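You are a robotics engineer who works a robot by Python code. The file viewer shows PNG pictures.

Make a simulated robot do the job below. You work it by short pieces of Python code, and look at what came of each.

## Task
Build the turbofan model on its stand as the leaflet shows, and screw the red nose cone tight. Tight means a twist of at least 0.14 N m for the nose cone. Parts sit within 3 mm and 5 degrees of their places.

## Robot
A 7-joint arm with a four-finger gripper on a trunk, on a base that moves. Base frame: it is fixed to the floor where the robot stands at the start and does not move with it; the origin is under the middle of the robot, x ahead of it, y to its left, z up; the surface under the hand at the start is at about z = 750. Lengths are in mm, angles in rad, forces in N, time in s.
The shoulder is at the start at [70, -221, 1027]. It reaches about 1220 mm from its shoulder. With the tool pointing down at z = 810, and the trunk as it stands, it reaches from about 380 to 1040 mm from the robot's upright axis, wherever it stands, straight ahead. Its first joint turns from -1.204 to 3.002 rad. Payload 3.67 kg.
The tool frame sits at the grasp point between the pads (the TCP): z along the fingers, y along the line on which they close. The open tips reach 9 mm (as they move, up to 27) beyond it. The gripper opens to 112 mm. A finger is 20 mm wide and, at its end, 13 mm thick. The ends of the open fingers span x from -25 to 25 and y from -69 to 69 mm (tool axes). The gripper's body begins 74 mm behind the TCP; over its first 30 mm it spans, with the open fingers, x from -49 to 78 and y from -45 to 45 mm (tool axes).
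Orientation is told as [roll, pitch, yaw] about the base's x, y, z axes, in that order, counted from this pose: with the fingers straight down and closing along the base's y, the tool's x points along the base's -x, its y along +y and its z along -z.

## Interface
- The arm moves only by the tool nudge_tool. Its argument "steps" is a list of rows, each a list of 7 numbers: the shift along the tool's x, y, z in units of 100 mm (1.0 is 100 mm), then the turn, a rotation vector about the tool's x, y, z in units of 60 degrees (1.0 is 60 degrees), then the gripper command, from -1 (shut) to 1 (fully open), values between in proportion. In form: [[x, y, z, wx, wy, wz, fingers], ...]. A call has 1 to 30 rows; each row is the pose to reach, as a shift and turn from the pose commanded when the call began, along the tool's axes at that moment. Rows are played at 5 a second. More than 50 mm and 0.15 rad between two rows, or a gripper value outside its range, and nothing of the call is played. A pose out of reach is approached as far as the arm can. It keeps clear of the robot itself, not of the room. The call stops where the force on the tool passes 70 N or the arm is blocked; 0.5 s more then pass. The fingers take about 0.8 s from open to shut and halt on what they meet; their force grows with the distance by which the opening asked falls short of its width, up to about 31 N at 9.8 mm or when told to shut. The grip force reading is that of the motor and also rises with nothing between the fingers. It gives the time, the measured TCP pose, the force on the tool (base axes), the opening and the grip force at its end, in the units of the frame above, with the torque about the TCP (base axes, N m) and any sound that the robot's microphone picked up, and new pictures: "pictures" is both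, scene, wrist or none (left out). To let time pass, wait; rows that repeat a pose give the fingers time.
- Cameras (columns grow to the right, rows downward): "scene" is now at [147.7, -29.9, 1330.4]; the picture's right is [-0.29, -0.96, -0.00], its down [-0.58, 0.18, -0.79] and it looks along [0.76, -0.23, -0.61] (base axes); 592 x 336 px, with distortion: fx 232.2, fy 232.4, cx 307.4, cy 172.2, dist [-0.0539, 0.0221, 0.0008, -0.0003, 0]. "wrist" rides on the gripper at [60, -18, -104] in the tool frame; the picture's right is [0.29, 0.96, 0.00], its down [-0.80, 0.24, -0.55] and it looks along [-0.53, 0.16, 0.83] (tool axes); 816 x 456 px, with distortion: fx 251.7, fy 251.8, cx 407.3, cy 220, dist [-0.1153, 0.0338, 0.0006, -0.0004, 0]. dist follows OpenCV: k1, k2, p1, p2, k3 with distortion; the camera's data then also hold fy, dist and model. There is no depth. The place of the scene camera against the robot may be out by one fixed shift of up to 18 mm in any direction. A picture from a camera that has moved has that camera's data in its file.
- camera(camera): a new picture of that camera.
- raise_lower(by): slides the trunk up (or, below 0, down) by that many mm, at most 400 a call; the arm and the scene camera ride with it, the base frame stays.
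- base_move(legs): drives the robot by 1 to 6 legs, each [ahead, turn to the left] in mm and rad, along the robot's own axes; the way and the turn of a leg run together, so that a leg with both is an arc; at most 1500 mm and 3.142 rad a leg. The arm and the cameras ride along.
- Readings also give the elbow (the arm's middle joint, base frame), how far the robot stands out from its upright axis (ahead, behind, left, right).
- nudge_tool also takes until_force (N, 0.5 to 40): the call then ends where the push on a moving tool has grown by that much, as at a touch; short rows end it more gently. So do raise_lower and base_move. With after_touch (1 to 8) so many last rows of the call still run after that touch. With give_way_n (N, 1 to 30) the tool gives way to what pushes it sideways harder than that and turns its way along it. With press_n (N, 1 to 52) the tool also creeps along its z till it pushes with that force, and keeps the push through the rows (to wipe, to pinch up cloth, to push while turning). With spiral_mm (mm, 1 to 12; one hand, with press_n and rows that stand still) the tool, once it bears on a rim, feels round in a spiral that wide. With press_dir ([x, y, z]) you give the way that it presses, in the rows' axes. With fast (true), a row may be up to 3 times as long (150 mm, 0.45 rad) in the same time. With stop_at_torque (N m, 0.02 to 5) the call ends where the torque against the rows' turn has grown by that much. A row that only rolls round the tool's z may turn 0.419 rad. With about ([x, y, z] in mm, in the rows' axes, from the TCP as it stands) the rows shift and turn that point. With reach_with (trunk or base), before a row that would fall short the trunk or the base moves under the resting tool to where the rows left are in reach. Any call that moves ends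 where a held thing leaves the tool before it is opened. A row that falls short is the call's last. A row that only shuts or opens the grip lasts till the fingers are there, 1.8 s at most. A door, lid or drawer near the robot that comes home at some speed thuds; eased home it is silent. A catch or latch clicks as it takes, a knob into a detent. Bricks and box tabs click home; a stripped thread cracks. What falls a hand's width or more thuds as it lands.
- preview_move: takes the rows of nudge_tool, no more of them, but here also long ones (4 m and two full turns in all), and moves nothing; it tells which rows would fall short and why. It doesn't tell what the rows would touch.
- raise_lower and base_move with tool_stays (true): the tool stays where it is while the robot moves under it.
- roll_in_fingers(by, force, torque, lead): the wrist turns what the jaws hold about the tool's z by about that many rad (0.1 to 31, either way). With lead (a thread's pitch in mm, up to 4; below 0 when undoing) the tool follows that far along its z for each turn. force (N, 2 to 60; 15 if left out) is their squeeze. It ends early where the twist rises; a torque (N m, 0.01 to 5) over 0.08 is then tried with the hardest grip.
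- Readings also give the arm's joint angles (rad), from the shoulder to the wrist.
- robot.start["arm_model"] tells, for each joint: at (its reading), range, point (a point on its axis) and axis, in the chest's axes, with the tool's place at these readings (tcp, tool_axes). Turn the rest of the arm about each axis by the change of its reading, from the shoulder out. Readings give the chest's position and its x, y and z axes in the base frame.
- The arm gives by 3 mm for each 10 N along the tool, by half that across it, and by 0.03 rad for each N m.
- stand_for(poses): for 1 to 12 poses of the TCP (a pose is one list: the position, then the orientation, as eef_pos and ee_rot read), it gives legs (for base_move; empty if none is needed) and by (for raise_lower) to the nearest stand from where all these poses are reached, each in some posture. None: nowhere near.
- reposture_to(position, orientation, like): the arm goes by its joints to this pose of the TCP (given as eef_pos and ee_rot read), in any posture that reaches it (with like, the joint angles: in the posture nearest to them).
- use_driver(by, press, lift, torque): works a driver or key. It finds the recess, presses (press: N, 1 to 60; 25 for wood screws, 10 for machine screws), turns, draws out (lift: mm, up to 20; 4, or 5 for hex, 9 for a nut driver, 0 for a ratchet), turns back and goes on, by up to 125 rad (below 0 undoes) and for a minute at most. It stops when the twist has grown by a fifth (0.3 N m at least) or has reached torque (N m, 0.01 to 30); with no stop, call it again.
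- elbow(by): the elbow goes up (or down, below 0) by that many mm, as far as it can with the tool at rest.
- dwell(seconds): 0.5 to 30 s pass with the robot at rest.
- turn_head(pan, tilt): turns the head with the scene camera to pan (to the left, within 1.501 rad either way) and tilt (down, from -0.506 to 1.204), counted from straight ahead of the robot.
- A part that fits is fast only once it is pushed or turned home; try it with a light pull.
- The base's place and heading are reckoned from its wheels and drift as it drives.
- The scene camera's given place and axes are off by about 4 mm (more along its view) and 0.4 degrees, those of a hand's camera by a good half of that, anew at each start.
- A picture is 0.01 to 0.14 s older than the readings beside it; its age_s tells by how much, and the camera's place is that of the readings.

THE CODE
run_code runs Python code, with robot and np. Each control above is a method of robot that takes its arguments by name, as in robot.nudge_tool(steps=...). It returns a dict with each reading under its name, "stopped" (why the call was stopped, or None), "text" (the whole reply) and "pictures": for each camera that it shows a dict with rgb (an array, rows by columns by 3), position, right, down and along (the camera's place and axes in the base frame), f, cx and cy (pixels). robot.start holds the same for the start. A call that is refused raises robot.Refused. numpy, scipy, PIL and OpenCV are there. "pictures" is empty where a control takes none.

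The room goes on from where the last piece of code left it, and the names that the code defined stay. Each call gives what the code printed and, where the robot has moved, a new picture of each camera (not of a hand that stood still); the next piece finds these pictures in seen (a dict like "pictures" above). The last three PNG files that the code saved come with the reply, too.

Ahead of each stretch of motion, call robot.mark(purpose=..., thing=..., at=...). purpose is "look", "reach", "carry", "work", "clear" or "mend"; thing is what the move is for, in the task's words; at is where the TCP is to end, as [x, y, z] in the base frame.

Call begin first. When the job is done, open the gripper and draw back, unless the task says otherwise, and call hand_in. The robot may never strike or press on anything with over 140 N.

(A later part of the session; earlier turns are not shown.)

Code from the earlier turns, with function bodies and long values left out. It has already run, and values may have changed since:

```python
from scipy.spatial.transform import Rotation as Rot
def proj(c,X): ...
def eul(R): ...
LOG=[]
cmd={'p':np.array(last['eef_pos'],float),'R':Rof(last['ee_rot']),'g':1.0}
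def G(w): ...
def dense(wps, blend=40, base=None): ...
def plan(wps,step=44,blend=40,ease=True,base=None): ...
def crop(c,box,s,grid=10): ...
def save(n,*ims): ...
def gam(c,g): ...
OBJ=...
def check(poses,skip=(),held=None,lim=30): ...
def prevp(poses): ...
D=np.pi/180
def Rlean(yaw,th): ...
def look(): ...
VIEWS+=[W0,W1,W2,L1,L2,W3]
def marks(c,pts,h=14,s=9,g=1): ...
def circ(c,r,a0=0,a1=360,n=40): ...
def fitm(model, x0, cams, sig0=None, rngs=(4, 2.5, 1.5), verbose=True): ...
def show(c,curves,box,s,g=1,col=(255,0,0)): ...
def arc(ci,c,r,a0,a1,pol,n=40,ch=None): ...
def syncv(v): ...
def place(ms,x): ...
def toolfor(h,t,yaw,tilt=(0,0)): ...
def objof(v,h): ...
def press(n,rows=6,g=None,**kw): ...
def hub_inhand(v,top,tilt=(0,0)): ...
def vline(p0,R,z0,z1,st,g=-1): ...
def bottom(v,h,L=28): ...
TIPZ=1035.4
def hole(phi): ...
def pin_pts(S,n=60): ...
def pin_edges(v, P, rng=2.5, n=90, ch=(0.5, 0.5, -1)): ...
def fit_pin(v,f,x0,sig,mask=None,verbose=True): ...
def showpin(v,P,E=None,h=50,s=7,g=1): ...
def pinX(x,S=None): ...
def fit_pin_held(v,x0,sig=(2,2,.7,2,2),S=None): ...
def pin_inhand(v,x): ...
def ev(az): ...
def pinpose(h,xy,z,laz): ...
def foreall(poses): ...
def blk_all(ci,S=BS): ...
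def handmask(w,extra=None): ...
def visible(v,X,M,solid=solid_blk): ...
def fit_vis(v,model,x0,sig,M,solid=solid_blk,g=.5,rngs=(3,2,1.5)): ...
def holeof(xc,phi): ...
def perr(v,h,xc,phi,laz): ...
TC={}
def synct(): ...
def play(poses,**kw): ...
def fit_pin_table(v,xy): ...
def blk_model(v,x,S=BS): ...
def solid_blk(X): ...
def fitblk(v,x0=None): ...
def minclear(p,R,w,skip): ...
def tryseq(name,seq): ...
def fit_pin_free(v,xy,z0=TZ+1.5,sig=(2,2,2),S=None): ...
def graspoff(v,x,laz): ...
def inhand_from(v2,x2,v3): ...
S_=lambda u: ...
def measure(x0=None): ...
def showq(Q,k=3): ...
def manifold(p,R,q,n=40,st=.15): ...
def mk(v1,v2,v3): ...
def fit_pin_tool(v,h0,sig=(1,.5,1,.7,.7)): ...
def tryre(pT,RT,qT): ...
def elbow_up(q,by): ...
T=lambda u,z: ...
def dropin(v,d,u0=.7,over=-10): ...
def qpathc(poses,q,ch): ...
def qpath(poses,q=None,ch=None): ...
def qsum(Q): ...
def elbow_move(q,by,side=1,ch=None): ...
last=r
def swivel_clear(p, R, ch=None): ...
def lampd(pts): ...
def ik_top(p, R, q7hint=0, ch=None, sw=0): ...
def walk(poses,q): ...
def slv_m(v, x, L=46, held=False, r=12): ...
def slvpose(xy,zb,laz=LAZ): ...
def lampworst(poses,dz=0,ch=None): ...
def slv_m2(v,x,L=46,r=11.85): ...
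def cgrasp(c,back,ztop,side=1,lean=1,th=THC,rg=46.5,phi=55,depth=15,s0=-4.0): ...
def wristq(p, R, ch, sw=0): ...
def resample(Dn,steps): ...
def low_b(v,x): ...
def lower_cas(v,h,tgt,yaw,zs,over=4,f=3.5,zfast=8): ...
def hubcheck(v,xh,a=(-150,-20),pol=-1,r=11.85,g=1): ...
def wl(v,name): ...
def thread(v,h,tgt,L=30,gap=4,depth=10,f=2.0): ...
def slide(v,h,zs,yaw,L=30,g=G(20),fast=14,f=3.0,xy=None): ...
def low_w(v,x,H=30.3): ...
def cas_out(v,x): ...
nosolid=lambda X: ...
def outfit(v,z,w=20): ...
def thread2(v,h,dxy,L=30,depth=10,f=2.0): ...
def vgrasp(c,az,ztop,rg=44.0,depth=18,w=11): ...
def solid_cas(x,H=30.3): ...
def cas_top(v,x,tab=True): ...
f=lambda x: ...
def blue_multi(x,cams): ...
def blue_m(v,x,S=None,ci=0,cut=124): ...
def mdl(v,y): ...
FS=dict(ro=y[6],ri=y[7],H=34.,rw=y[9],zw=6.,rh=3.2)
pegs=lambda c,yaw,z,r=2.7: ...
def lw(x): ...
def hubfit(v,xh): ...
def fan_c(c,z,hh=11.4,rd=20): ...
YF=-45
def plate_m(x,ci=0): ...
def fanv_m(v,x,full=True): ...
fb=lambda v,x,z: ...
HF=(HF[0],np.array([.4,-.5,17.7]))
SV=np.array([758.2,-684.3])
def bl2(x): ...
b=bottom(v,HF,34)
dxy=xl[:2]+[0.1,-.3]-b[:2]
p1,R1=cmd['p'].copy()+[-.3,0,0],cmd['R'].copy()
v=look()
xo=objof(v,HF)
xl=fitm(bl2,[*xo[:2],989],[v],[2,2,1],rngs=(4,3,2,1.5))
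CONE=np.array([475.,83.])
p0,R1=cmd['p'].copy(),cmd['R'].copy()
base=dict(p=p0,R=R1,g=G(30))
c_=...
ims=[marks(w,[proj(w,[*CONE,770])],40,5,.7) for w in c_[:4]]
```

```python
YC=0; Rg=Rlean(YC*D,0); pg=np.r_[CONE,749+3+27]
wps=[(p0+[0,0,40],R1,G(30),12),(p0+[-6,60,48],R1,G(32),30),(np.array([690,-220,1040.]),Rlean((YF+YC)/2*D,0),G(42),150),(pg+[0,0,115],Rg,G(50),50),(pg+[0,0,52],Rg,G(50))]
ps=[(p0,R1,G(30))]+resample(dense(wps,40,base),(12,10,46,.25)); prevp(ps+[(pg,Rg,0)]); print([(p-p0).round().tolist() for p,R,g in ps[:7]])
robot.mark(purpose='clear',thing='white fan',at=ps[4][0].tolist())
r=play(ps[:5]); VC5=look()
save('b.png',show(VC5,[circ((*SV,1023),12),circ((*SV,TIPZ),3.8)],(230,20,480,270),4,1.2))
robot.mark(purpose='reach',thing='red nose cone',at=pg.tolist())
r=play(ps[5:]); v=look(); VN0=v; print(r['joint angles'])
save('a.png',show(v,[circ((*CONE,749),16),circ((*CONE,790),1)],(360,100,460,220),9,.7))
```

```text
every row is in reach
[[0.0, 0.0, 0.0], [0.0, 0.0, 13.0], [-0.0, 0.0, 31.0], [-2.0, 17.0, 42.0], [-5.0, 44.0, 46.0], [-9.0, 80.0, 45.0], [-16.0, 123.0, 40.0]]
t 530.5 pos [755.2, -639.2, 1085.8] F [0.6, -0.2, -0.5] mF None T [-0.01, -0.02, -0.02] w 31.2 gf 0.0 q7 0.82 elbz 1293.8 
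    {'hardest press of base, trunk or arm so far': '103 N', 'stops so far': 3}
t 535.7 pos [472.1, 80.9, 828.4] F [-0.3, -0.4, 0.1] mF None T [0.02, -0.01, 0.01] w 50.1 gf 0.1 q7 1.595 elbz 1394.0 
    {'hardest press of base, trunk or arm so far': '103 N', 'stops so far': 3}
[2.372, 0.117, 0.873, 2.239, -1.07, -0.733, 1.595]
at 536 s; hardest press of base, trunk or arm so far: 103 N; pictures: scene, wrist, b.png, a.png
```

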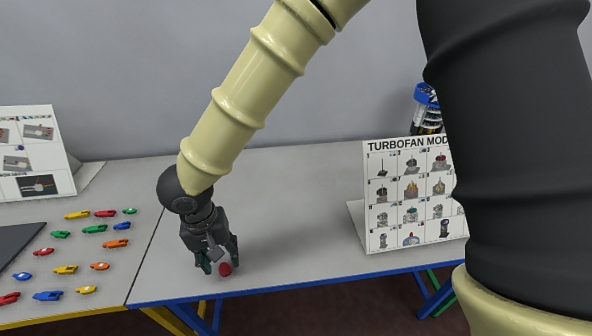

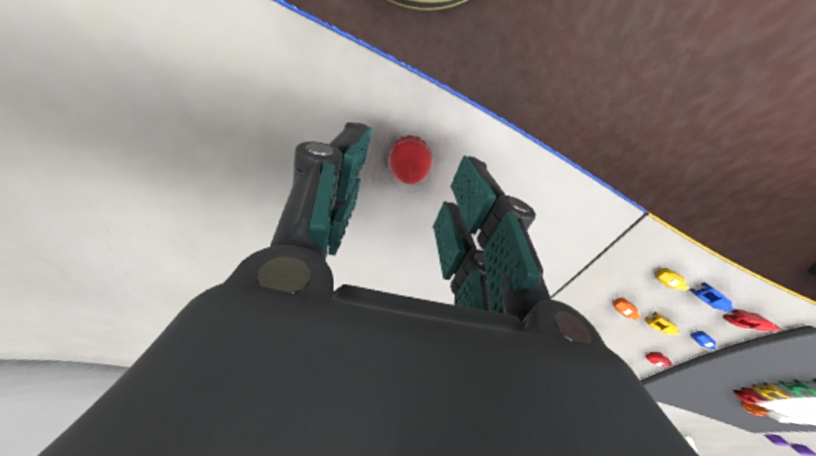

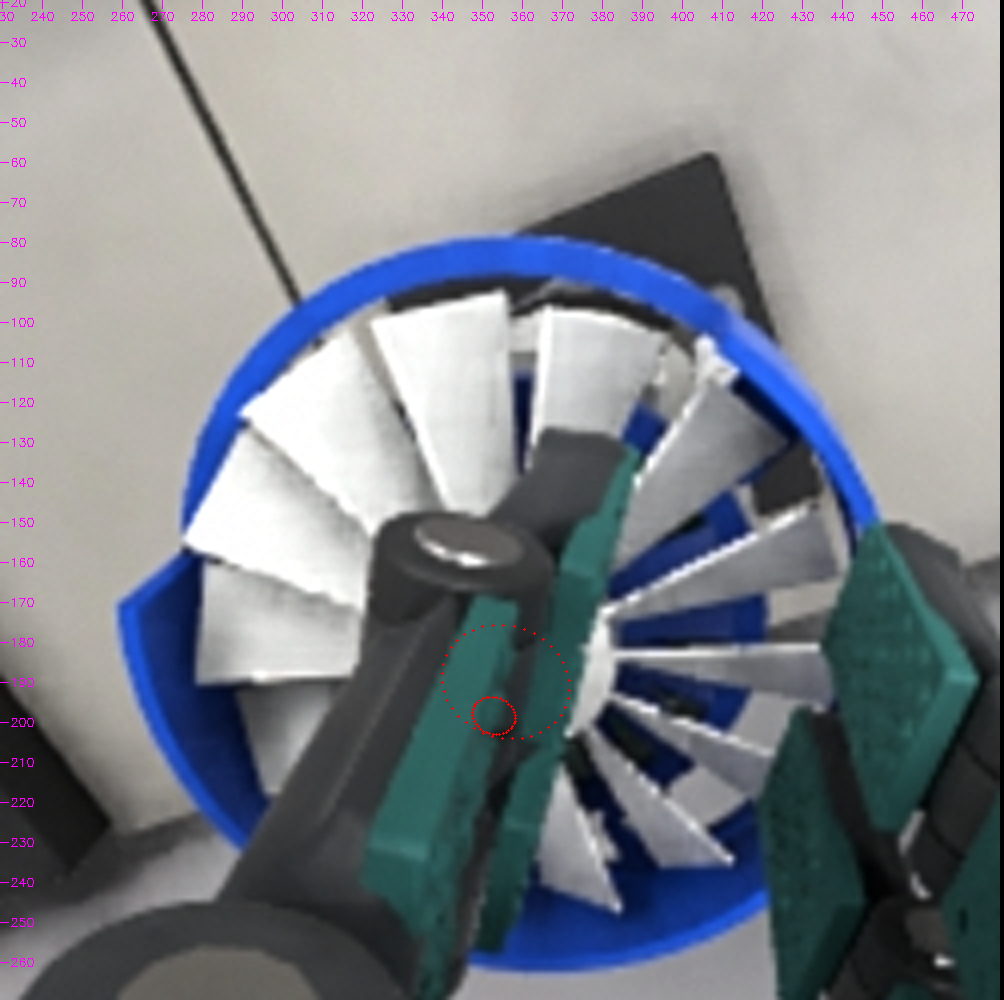

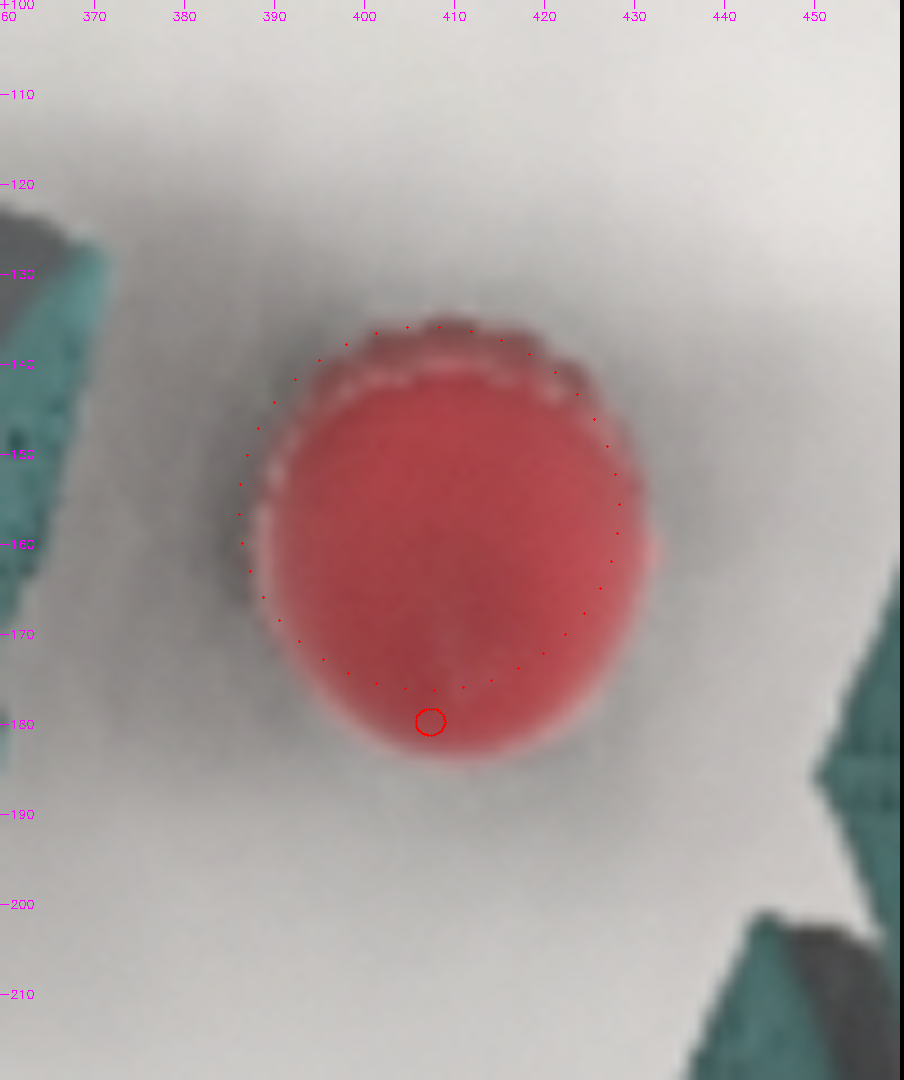

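```python
R_=(-.5,1,1)
def cone_m(v,x):
    az=np.arctan2(*(v['position'][:2]-x[:2])[::-1])/D
    return [arc(0,(x[0],x[1],749),x[2],az-55,az+55,1,30,(0,1,0)),arc(0,(x[0],x[1],749+x[3]),x[2],az+78,az+100,1,8,(0,1,0)),arc(0,(x[0],x[1],749+x[3]),x[2],az-100,az-78,1,8,(0,1,0))]
xn=fitm(lambda x:cone_m(v,x),[*CONE,16,11],[v],[3,3,.5,.5],rngs=(4,3,2,1.5))
w=c_[0]; print(w['position'],np.linalg.norm(w['position'][:2]-xn[:2]))
prof=lambda c,zs:[circ((*c,749+z),r,0,360,40) for z,r in zs]
save('a.png',show(v,prof(xn[:2],[(0,xn[2]),(12,xn[2])]),(375,120,445,195),9,.7),show(w,prof(CONE,[(0,16),(12,16),(40,1)]),(40,0,300,260),3,.7))
```

```text
fit [472.44, 84.62, 14.73, 11.0] sd [0.12, 0.08, 0.09, 0.49] med res 0.23 n [30, 8, 8]
[410.1 113.2 806.4] 68.56812383331162
at 536 s; hardest press of base, trunk or arm so far: 103 N; pictures: a.png
```

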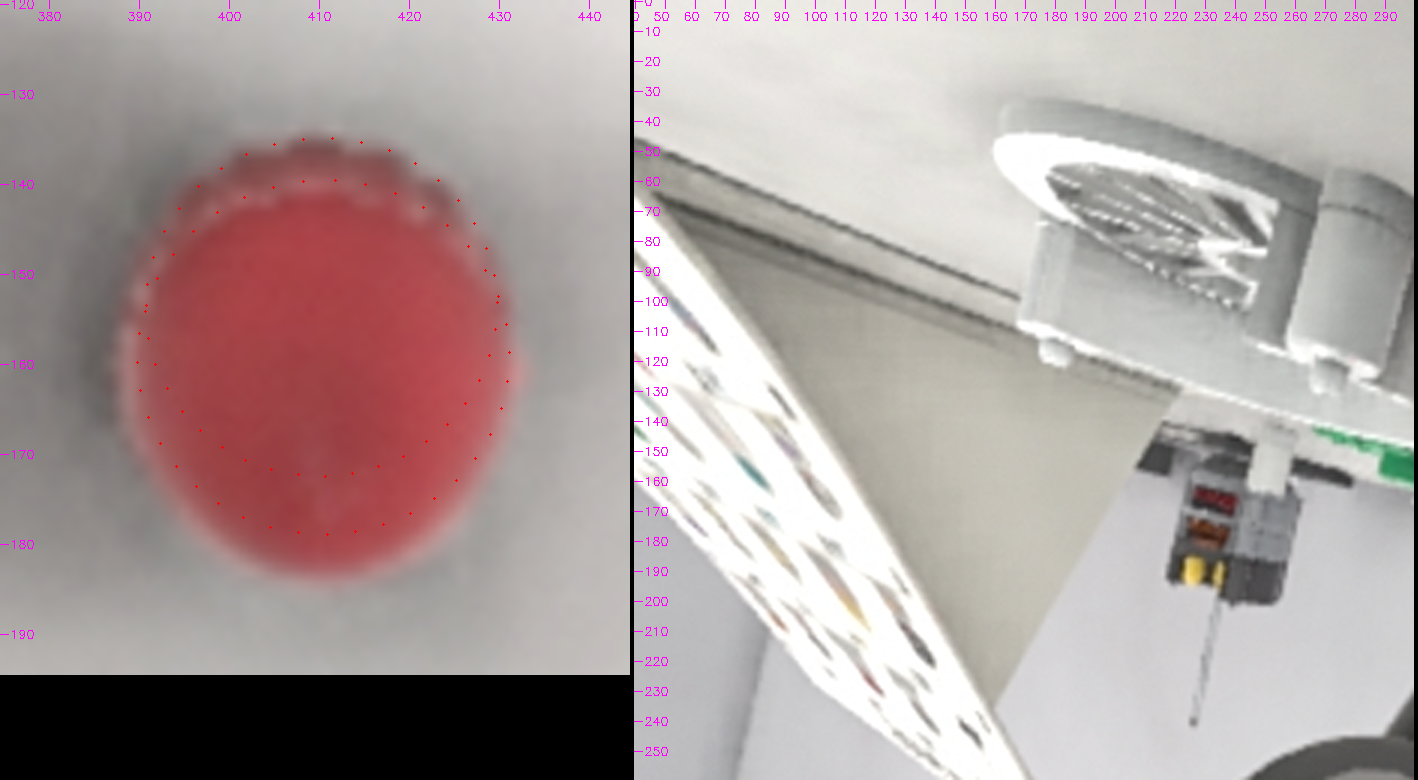

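```python
def cone_m(v,x,r=15.8,hs=11):
    az=np.arctan2(*(v['position'][:2]-x[:2])[::-1])/D
    return [arc(0,(x[0],x[1],749),r,az-50,az+50,1,30,(0,1,0)),arc(0,(x[0],x[1],749+hs),r,az+80,az+105,1,8,(0,1,0)),arc(0,(x[0],x[1],749+hs),r,az-105,az-80,1,8,(0,1,0))]
xn=fitm(lambda x:cone_m(v,x),[473.5,84.4],[v],[3,3],rngs=(2,1.5))
save('a.png',show(v,prof(xn,[(0,15.8),(11,15.8)]),(375,120,445,195),9,.7),show(w,prof(xn,[(0,15.8),(11,15.8),(40,1)]),(600,0,816,230),3,.7))
```

```text
fit [473.75, 84.24] sd [0.07, 0.09] med res 0.19 n [30, 0, 8]
at 536 s; hardest press of base, trunk or arm so far: 103 N; pictures: a.png
```

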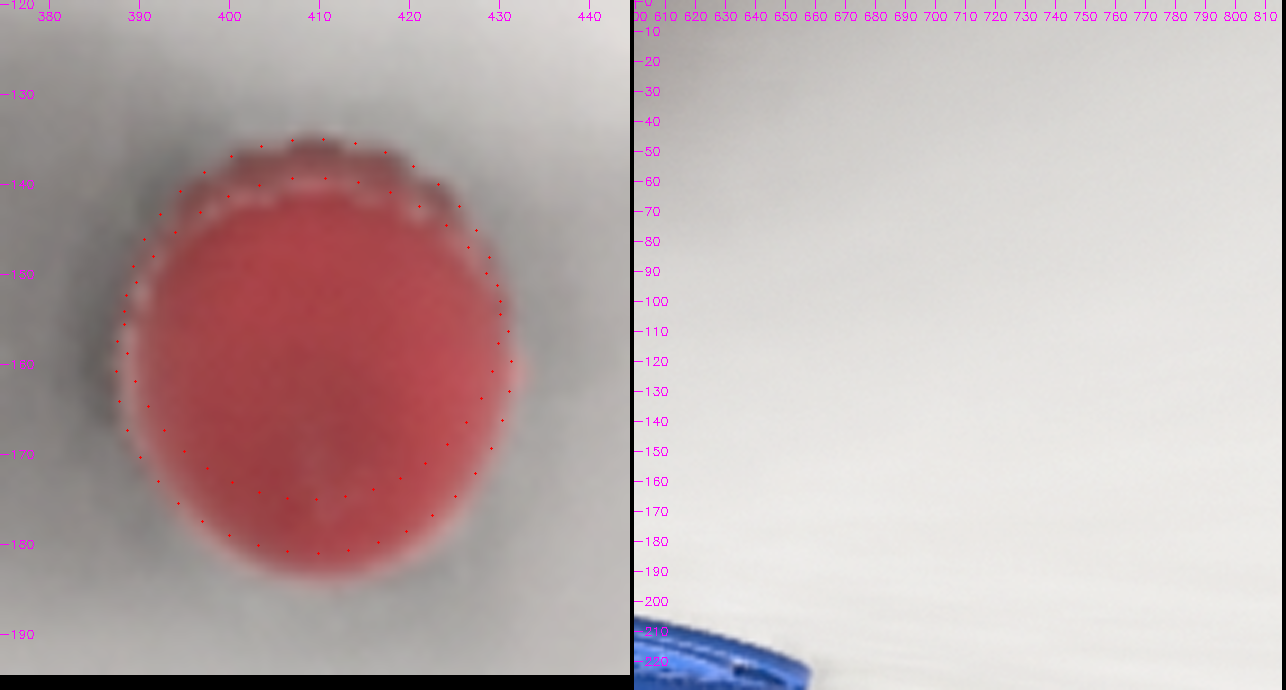

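```python
print(proj(w,[*xn,770]))
save('a.png',show(w,prof(xn,[(0,15.8),(11,15.8),(40,1)]),(340,0,600,230),4,.7))
```

```text
[468.2  90.2]
at 536 s; hardest press of base, trunk or arm so far: 103 N; pictures: a.png
```

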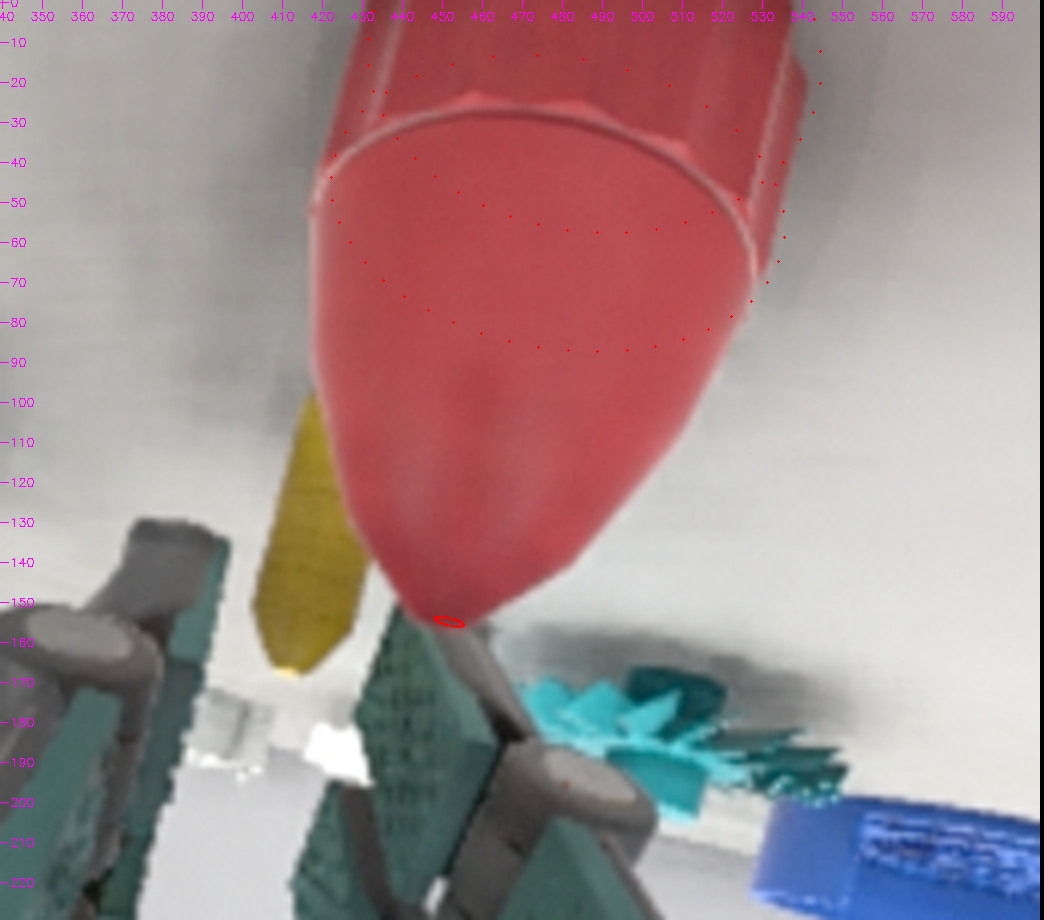

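```python
pg=np.r_[473.7,84.5,749+3.6+26.9]+Rg@[-.3,.4,0]; syncv(v); print(pg-v['tp'])
robot.mark(purpose='reach',thing='red nose cone',at=pg.tolist())
r=play(plan([(pg+[0,0,30],Rg,G(47),5),(pg,Rg,G(42))],step=13)); v=look(); VN1=v
xn1=fitm(lambda x:cone_m(v,x,15.7,14),xn,[v],[3,3],rngs=(4,3,2,1.5))
h=hub_inhand(v,np.r_[xn1,749]); print(h[1])
save('a.png',show(v,prof(xn1,[(0,15.7),(14,15.7),(40,1)]),(340,120,480,250),7,.7))
```

```text
[  2.2   3.9 -48.2]
t 537.7 pos [474.7, 84.0, 779.4] F [-0.7, -0.2, 0.3] mF None T [0.01, 0.04, -0.02] w 42.5 gf 0.1 q7 1.653 elbz 1376.3 
    {'hardest press of base, trunk or arm so far': '103 N', 'stops so far': 3}
fit [474.23, 84.38] sd [0.06, 0.1] med res 0.22 n [24, 0, 8]
[-0.3  1.  30.7]
at 538 s; hardest press of base, trunk or arm so far: 103 N; pictures: scene, wrist, a.png
```

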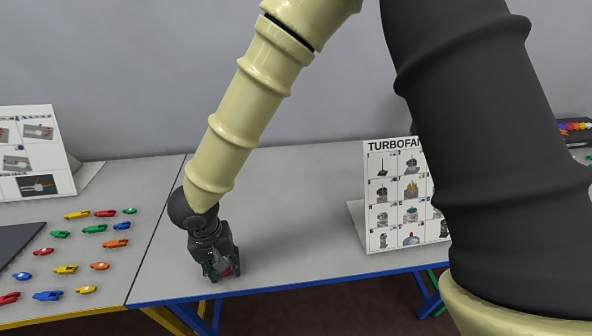

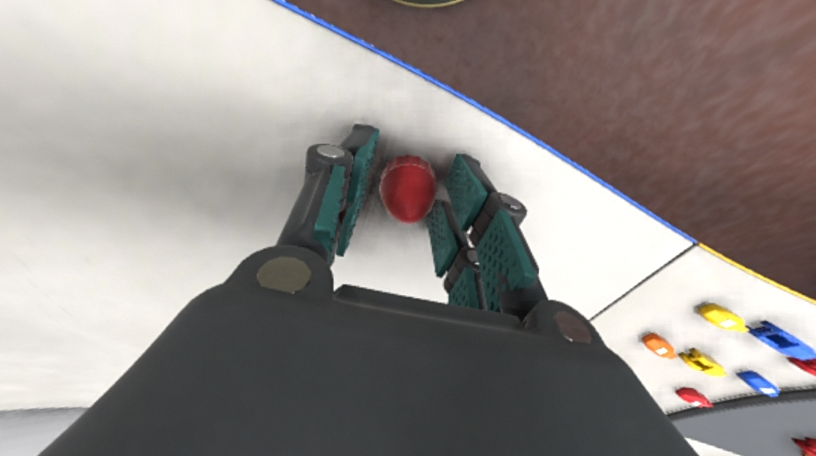

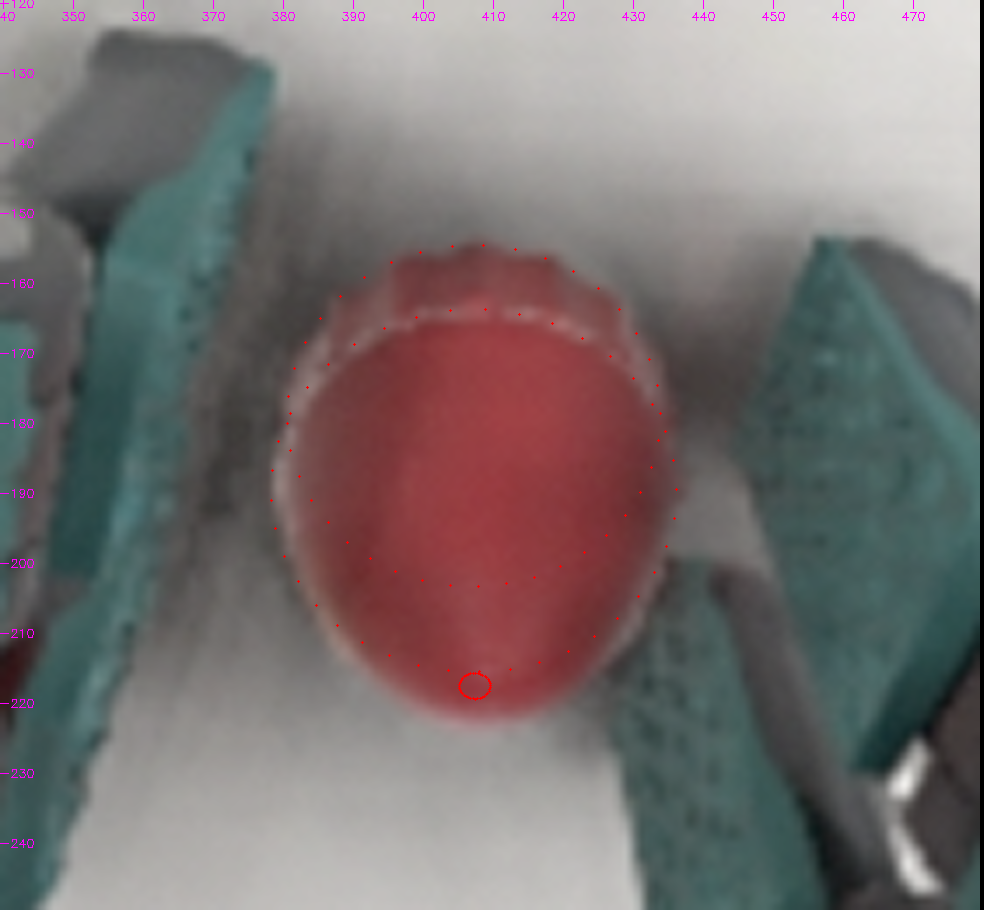

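```python
robot.mark(purpose='reach',thing='red nose cone',at=pg.tolist())
p1=cmd['p']+cmd['R']@[-.4,.9,0]
r=play([(p1,cmd['R'].copy(),G(37)),(p1,cmd['R'].copy(),-1)]); v=look(); VN2=v
def cone_h(v,x,z=749,r=15.7):
    az=np.arctan2(*(v['position'][:2]-x[:2])[::-1])/D
    return [arc(0,(x[0],x[1],z),r,az-28,az+40,1,30,(0,1,0))]
save('a.png',show(v,prof(xn1,[(0,15.7),(14,15.7),(40,1)]),(340,120,480,250),7,.7),crop(gam(VN1,.7),(360,120,460,250),7))
```

```text
t 538.8 pos [473.2, 82.4, 778.9] F [-0.8, 0.2, -0.3] mF None T [-0.03, -0.02, 0.0] w 28.3 gf 31.1 q7 1.653 elbz 1374.8 
    {'hardest press of base, trunk or arm so far': '103 N', 'stops so far': 3}
at 539 s; hardest press of base, trunk or arm so far: 103 N; pictures: scene, wrist, a.png
```

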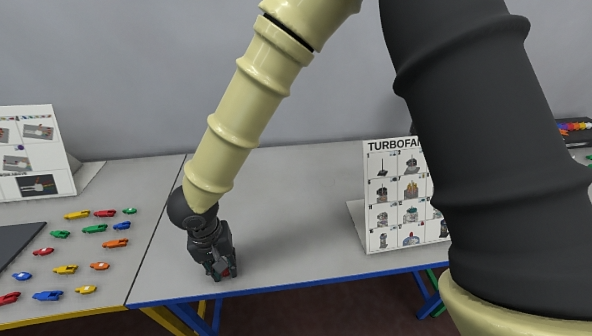

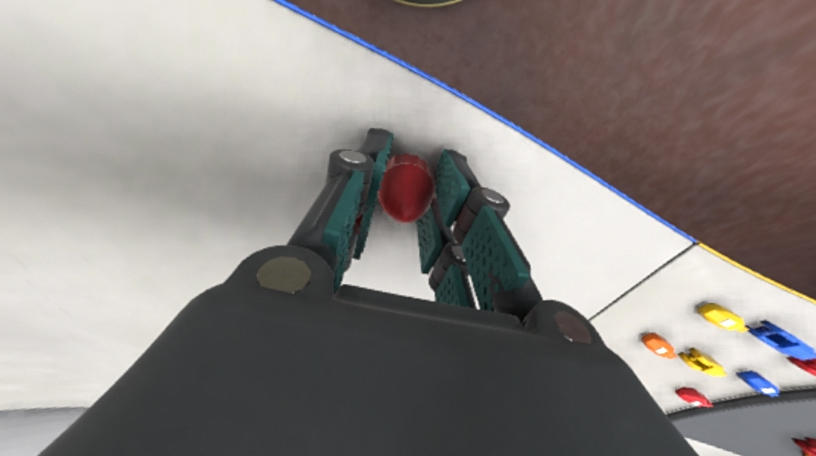

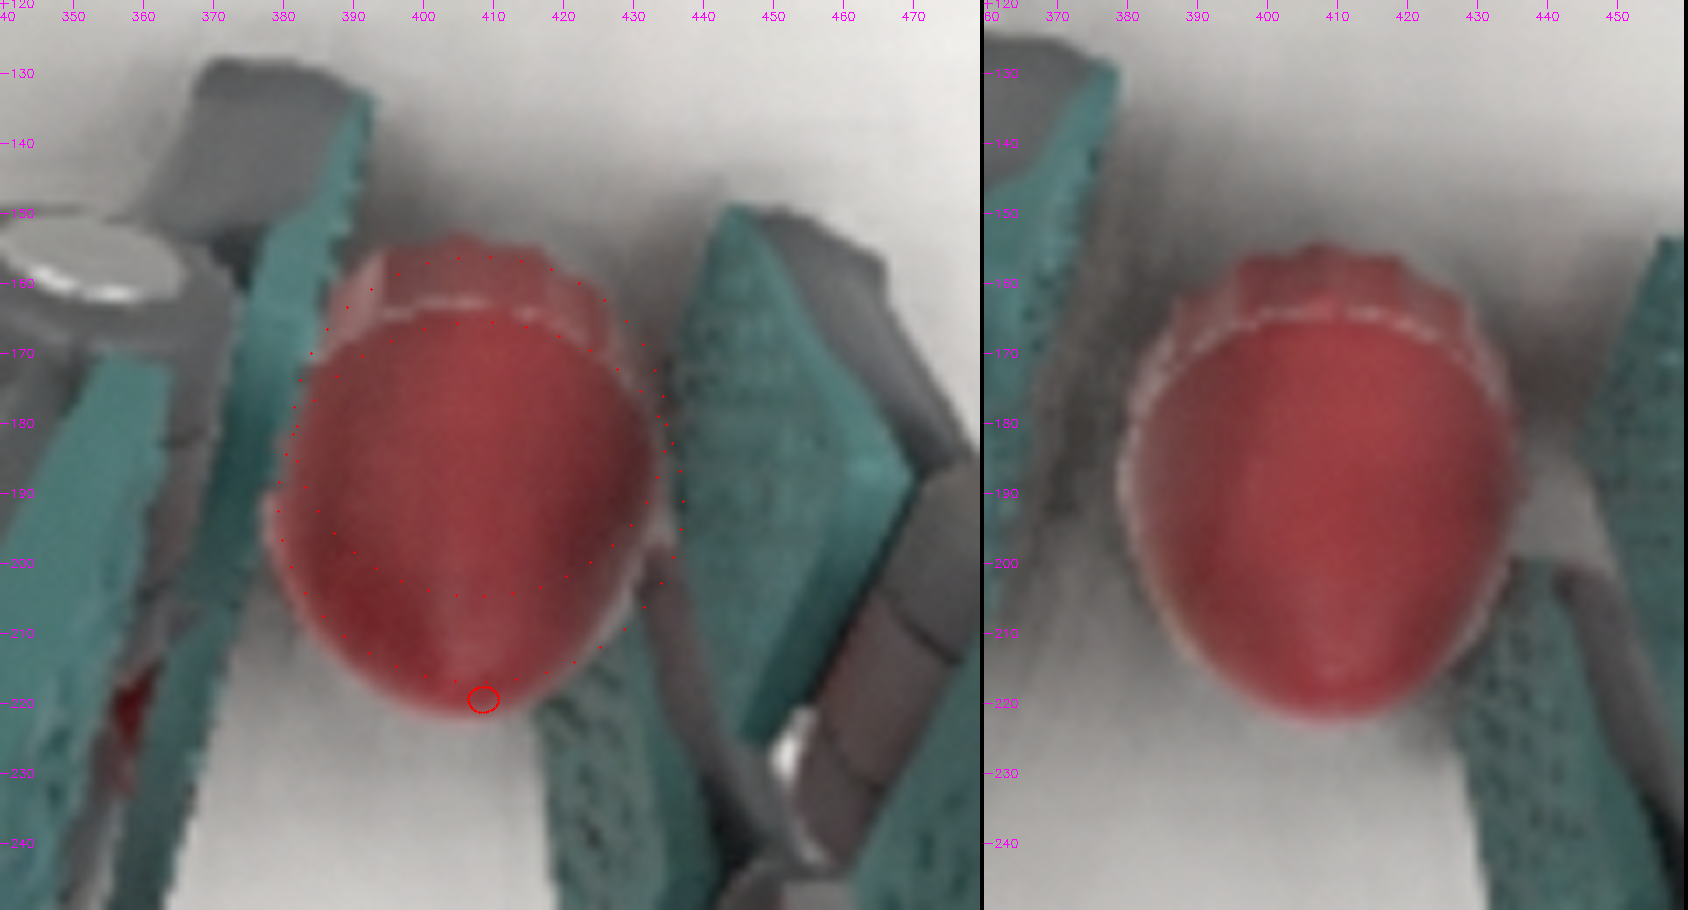

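```python
OBJ.pop('cone',None)
HN=(hub_inhand(VN1,np.r_[xn1,749])[0],np.array([0,-.45,30.5]))
print(Rot.from_matrix(HN[0]).as_rotvec()/D, eul(v['tR'])/D)
HN=(Rlean(0,0).T@np.eye(3),HN[1])     # the four pads hold the skirt along the tool's axis
synct(); p0,R1=cmd['p'].copy(),cmd['R'].copy()
SV=np.array([758.5,-683.8]); YS=0
pe,Re=toolfor(HN,[*SV,TIPZ+7],YS)
wp=[(p0+[0,0,80],R1,-1,50),(np.array([725,-270,pe[2]+22]),Re,-1,190),(pe+[0,0,22],Re,-1,14),(pe,Re,-1)]
ps=resample(dense(wp),(16,6,45,.35))
NP_=circ((0,0,0),16)@HN[0].T+HN[1]
check([(p0,R1,-1)]+ps,skip=('table',),held=NP_,lim=90); print([((p+R@HN[1])-[*SV,TIPZ]).round().tolist() for p,R,g in ps[-9:]]); qsum(qpath(ps)); prevp(ps)
```

```text
[  0.  179.9   0. ] [0.  0.1 0.1]
clear: {'wall': (73, 25.0), 'shaft': (11, 26.0), 'stack': (19, 26.0)} wrist-shoulder 511 872 rows 27
[[-19.0, 231.0, 29.0], [-15.0, 189.0, 29.0], [-12.0, 145.0, 29.0], [-8.0, 102.0, 29.0], [-5.0, 59.0, 29.0], [-2.0, 23.0, 29.0], [-0.0, 3.0, 26.0], [0.0, 0.0, 14.0], [0.0, 0.0, 7.0]]
end q [2.47, 1.0, 0.64, 1.2, -1.12, -1.62, -0.01] err 0.1 fore 203.0 lamp 178.0 @ 3 elbz max 1404.0 dq 0.08
every row is in reach
at 539 s; hardest press of base, trunk or arm so far: 103 N; pictures: scene, wrist
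```

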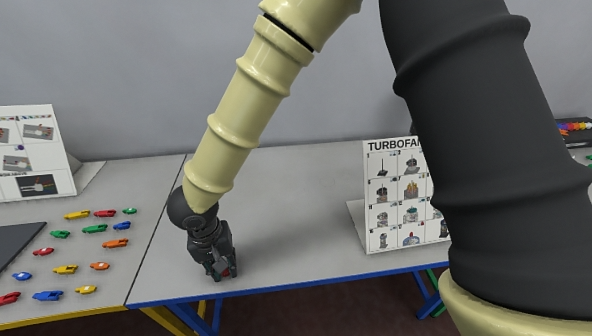

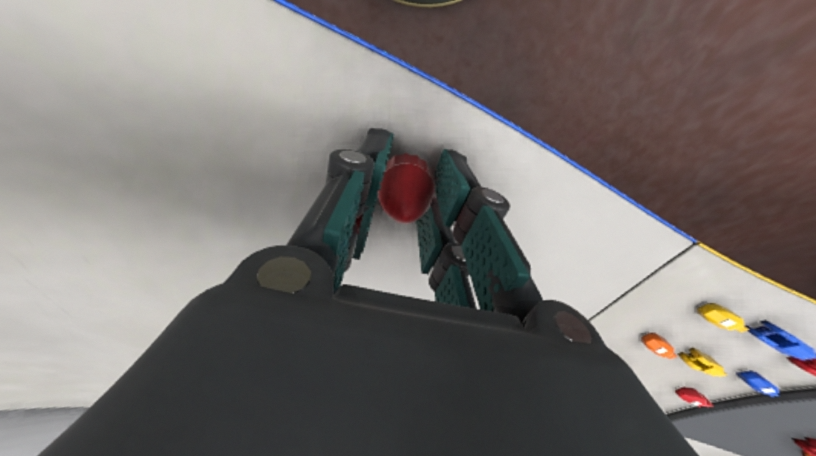

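```python
robot.mark(purpose='carry',thing='red nose cone',at=toolfor(HN,[*SV,TIPZ],YS)[0].tolist())
r=play(ps); v=look(); VN3=v; print(r['joint angles'])
xo=objof(v,HN); print(xo)
def bl3(v,x): return place([arc(0,(0,0,6),FS['ro'],132,228,1,60,(1,0,0)),arc(0,(0,0,34),FS['ro'],-120,120,1,150,(1,0,0))],[*x,-6.3,0,0])
def bluefit(v,c0=None):
    c0=SV if c0 is None else c0
    return fit_vis(v,bl3,np.array([*c0,989.]),[3,3,1.5],handmask(v['r']['grip_width']),solid=nosolid,g=1,rngs=(4,3,2,1.5))
xl,cur=bluefit(v); print(xl[:2]-xo[:2],xo[2]-xl[2])
save('a.png',show(v,cur+[circ(xo[:3],15.7),circ((*xl[:2],xl[2]+22.6),20)],(260,10,560,300),4,1.))
```

```text
t 545.0 pos [760.1, -684.7, 1072.9] F [0.4, 0.6, 0.3] mF None T [0.0, -0.02, 0.04] w 28.4 gf 30.9 q7 -0.01 elbz 1255.9 
    {'hardest press of base, trunk or arm so far': '103 N', 'stops so far': 3}
[2.47, 0.997, 0.634, 1.196, -1.122, -1.62, -0.01]
[ 759.9 -685.1 1042.2    0.2   -0.2   -0.1]
fit [759.55, -683.08, 989.02] sd [0.03, 0.03, 0.08] res 0.01 n 134
[-0.4  2. ] 53.157396605867916
at 545 s; hardest press of base, trunk or arm so far: 103 N; pictures: scene, wrist, a.png
```

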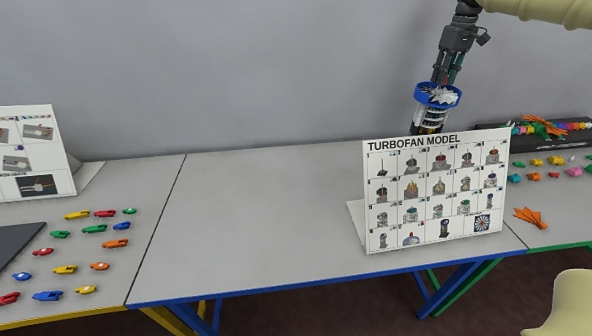

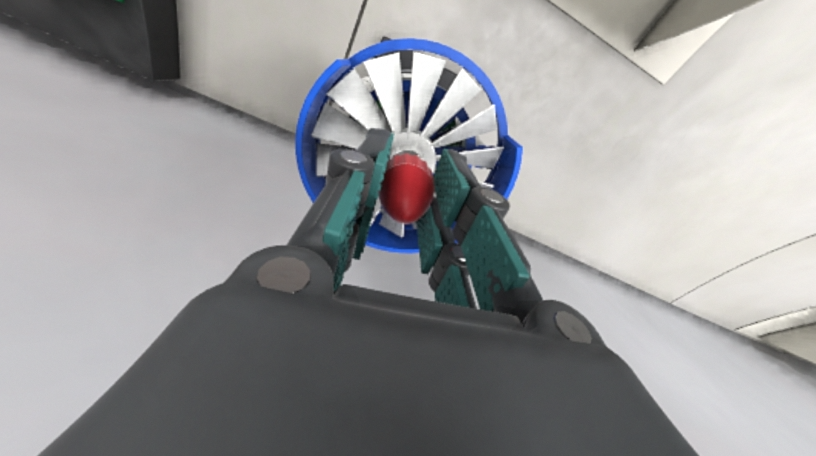

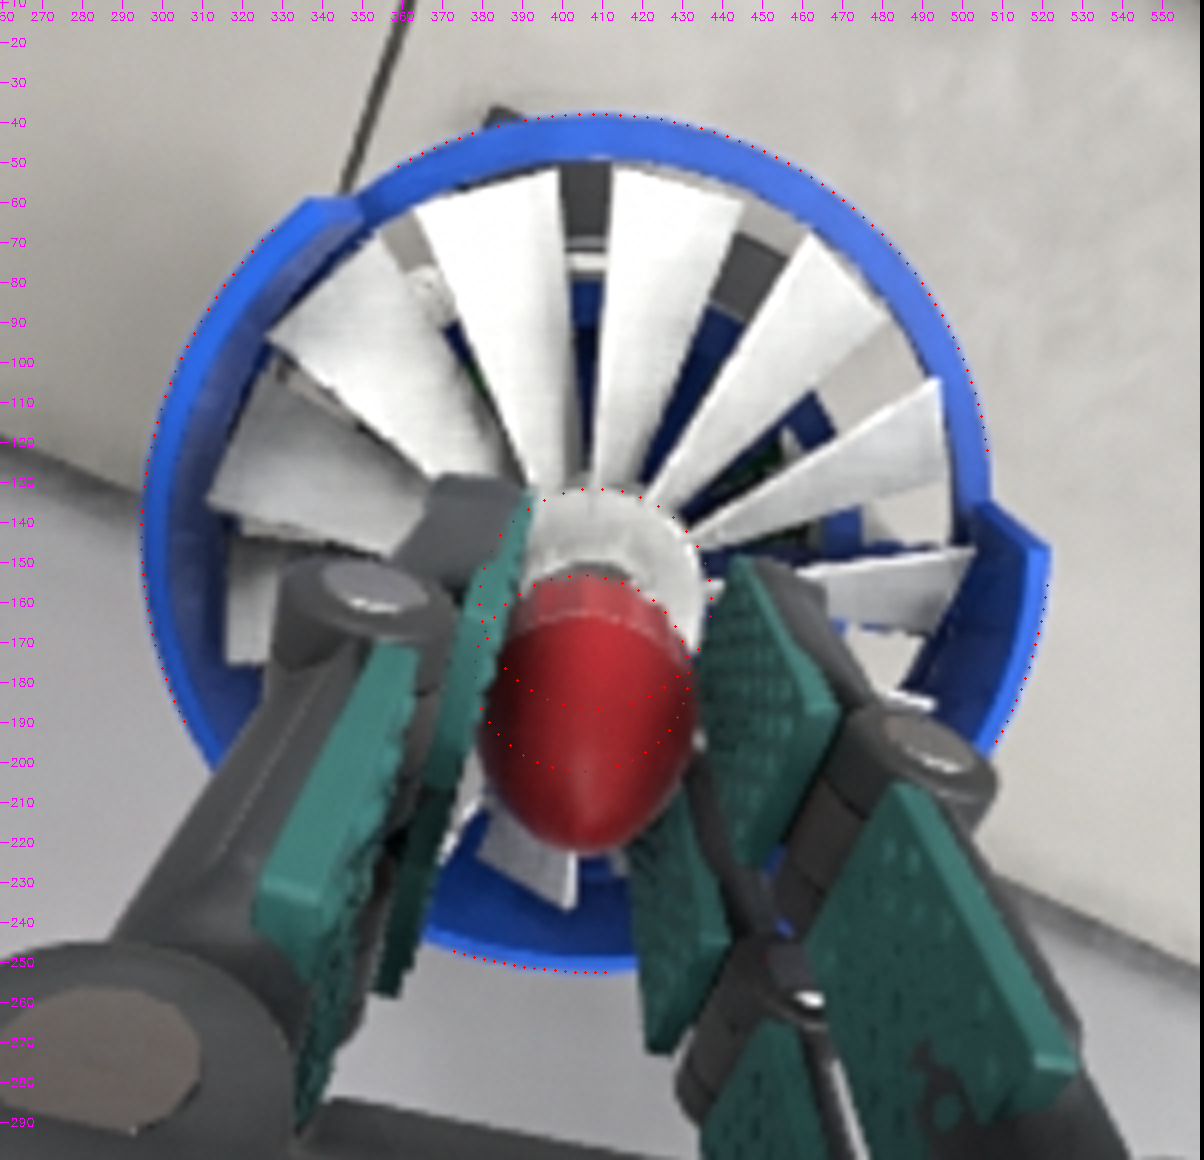

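```python
v=look()
xl,cur=bluefit(v)
print(xl, v['tp'], bottom(v,HN,0), objof(v,HN))
from PIL import Image
Image.fromarray(v['rgb']).resize((1632,912),Image.LANCZOS).save('w.png')
```

```text
fit [759.56, -683.08, 989.01] sd [0.03, 0.03, 0.08] res 0.01 n 134
[ 759.6 -683.1  989. ] [ 759.8 -684.6 1072.7] [ 759.9 -685.1 1042.2] [ 759.9 -685.1 1042.2    0.2   -0.2   -0.1]
at 545 s; hardest press of base, trunk or arm so far: 103 N; pictures: w.png
```

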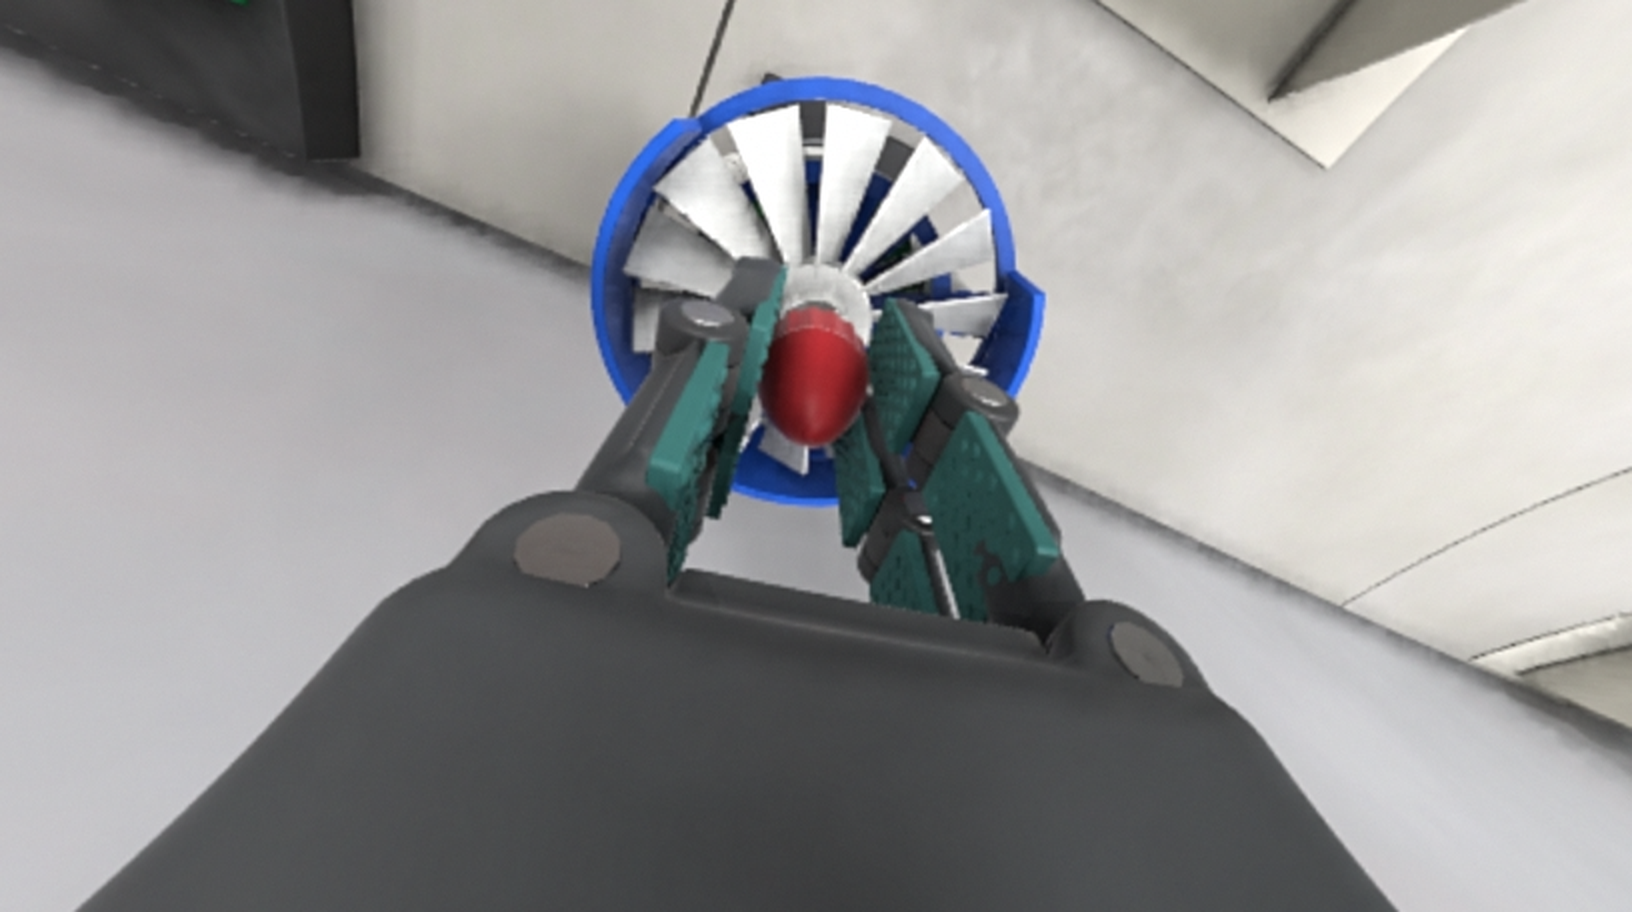

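```python
robot.mark(purpose='carry',thing='red nose cone',at=[759.5,-682.8,1062])
r,v=thread2(v,HN,np.array([-0.4,1.7]),L=0,depth=9,f=2.0)
xl,cur=bluefit(v); print(xl, objof(v,HN)); print(r['text'])
```

```text
t 546.8 pos [758.5, -683.0, 1064.9] F [1.0, -1.1, 1.0] mF None T [-0.03, -0.04, 0.02] w 28.4 gf 30.3 q7 -0.003 elbz 1253.6 STOP stopped in row 7: the force on the tool changed by as much as was asked; the commanded pose now lies on the ro
    {'hardest press of base, trunk or arm so far': '103 N', 'stops so far': 3}
bottom [ 758.2 -683.6 1034.5]
fit [758.51, -683.21, 988.45] sd [0.03, 0.03, 0.07] res 0.01 n 134
[ 758.5 -683.2  988.5] [ 758.2 -683.6 1034.5    0.2   -0.3   -0.3]
time: 546.8
eef_pos: [758.5, -683.0, 1064.9]
ee_rot: [-0.005, -0.005, 0.004]
ft_force: [1.0, -1.1, 1.0]
ft_torque: [-0.03, -0.04, 0.02]
grip_width: 28.4
finger_force: 30.3
joint angles: [2.471, 1.002, 0.627, 1.213, -1.126, -1.607, -0.003]
elbow: [279.9, -647.0, 1253.6]
joints allow a turn about the tool's z of: [4.014, -2.967]
trunk travel left (down, up): [-485.0, 355.0]
robot x, y, heading: [-0.3, -0.4, 0.002]
stands out: [807.0, 280.0, 300.0, 756.0]
chest position: [0.8, -1.2, 1036.2]
chest axes: [[1.0, 0.0001, -0.0004], [-0.0001, 1.0, 0.001], [0.0004, -0.001, 1.0]]
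head pan, tilt: [-0.291, 0.719]
hardest press of base, trunk or arm so far: 103 N
stops so far: 3
stopped in row 7: the force on the tool changed by as much as was asked; the commanded pose now lies on the row's line, as far along as the tool got
at 547 s; hardest press of base, trunk or arm so far: 103 N; pictures: scene, wrist
```

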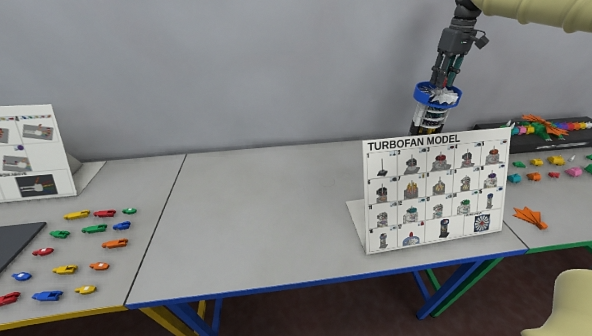

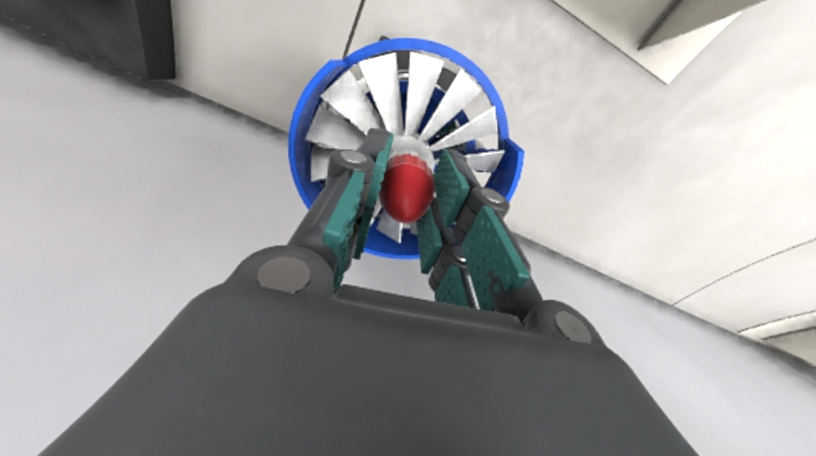

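```python
print([ (l['ft_force'],l['ft_torque']) for l in LOG[-4:]])
robot.mark(purpose='work',thing='red nose cone',at=[758.5,-683.0,1062])
r=press(4,rows=5)
v=look(); xl,cur=bluefit(v); print(xl, objof(v,HN)); print(r['text'])
```

```text
[([-0.7, -0.2, 0.3], [0.01, 0.04, -0.02]), ([-0.8, 0.2, -0.3], [-0.03, -0.02, 0.0]), ([0.4, 0.6, 0.3], [0.0, -0.02, 0.04]), ([1.0, -1.1, 1.0], [-0.03, -0.04, 0.02])]
t 547.9 pos [758.5, -683.0, 1064.7] F [2.1, -2.2, 3.4] mF [1.74, -1.69, 3.14] T [-0.1, -0.05, -0.01] w 28.4 gf 31.2 q7 -0.002 elbz 1253.6 
    {'hardest press of base, trunk or arm so far': '103 N', 'stops so far': 3}
fit [758.48, -683.21, 988.46] sd [0.03, 0.03, 0.07] res 0.01 n 135
[ 758.5 -683.2  988.5] [ 758.2 -683.6 1034.3    0.1   -0.3   -0.3]
time: 547.9
eef_pos: [758.5, -683.0, 1064.7]
ee_rot: [-0.006, -0.005, 0.002]
ft_force: [2.1, -2.2, 3.4]
mean force: [1.74, -1.69, 3.14]
ft_torque: [-0.1, -0.05, -0.01]
grip_width: 28.4
finger_force: 31.2
joint angles: [2.473, 1.002, 0.627, 1.213, -1.126, -1.606, -0.002]
elbow: [279.9, -647.0, 1253.6]
joints allow a turn about the tool's z of: [4.014, -2.967]
trunk travel left (down, up): [-485.0, 355.0]
robot x, y, heading: [-0.3, -0.4, 0.002]
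stands out: [807.0, 280.0, 300.0, 756.0]
chest position: [0.6, -1.0, 1036.2]
chest axes: [[1.0, 0.0, -0.0002], [0.0, 1.0, 0.0008], [0.0002, -0.0008, 1.0]]
head pan, tilt: [-0.291, 0.719]
hardest press of base, trunk or arm so far: 103 N
stops so far: 3
at 548 s; hardest press of base, trunk or arm so far: 103 N; pictures: scene, wrist
```

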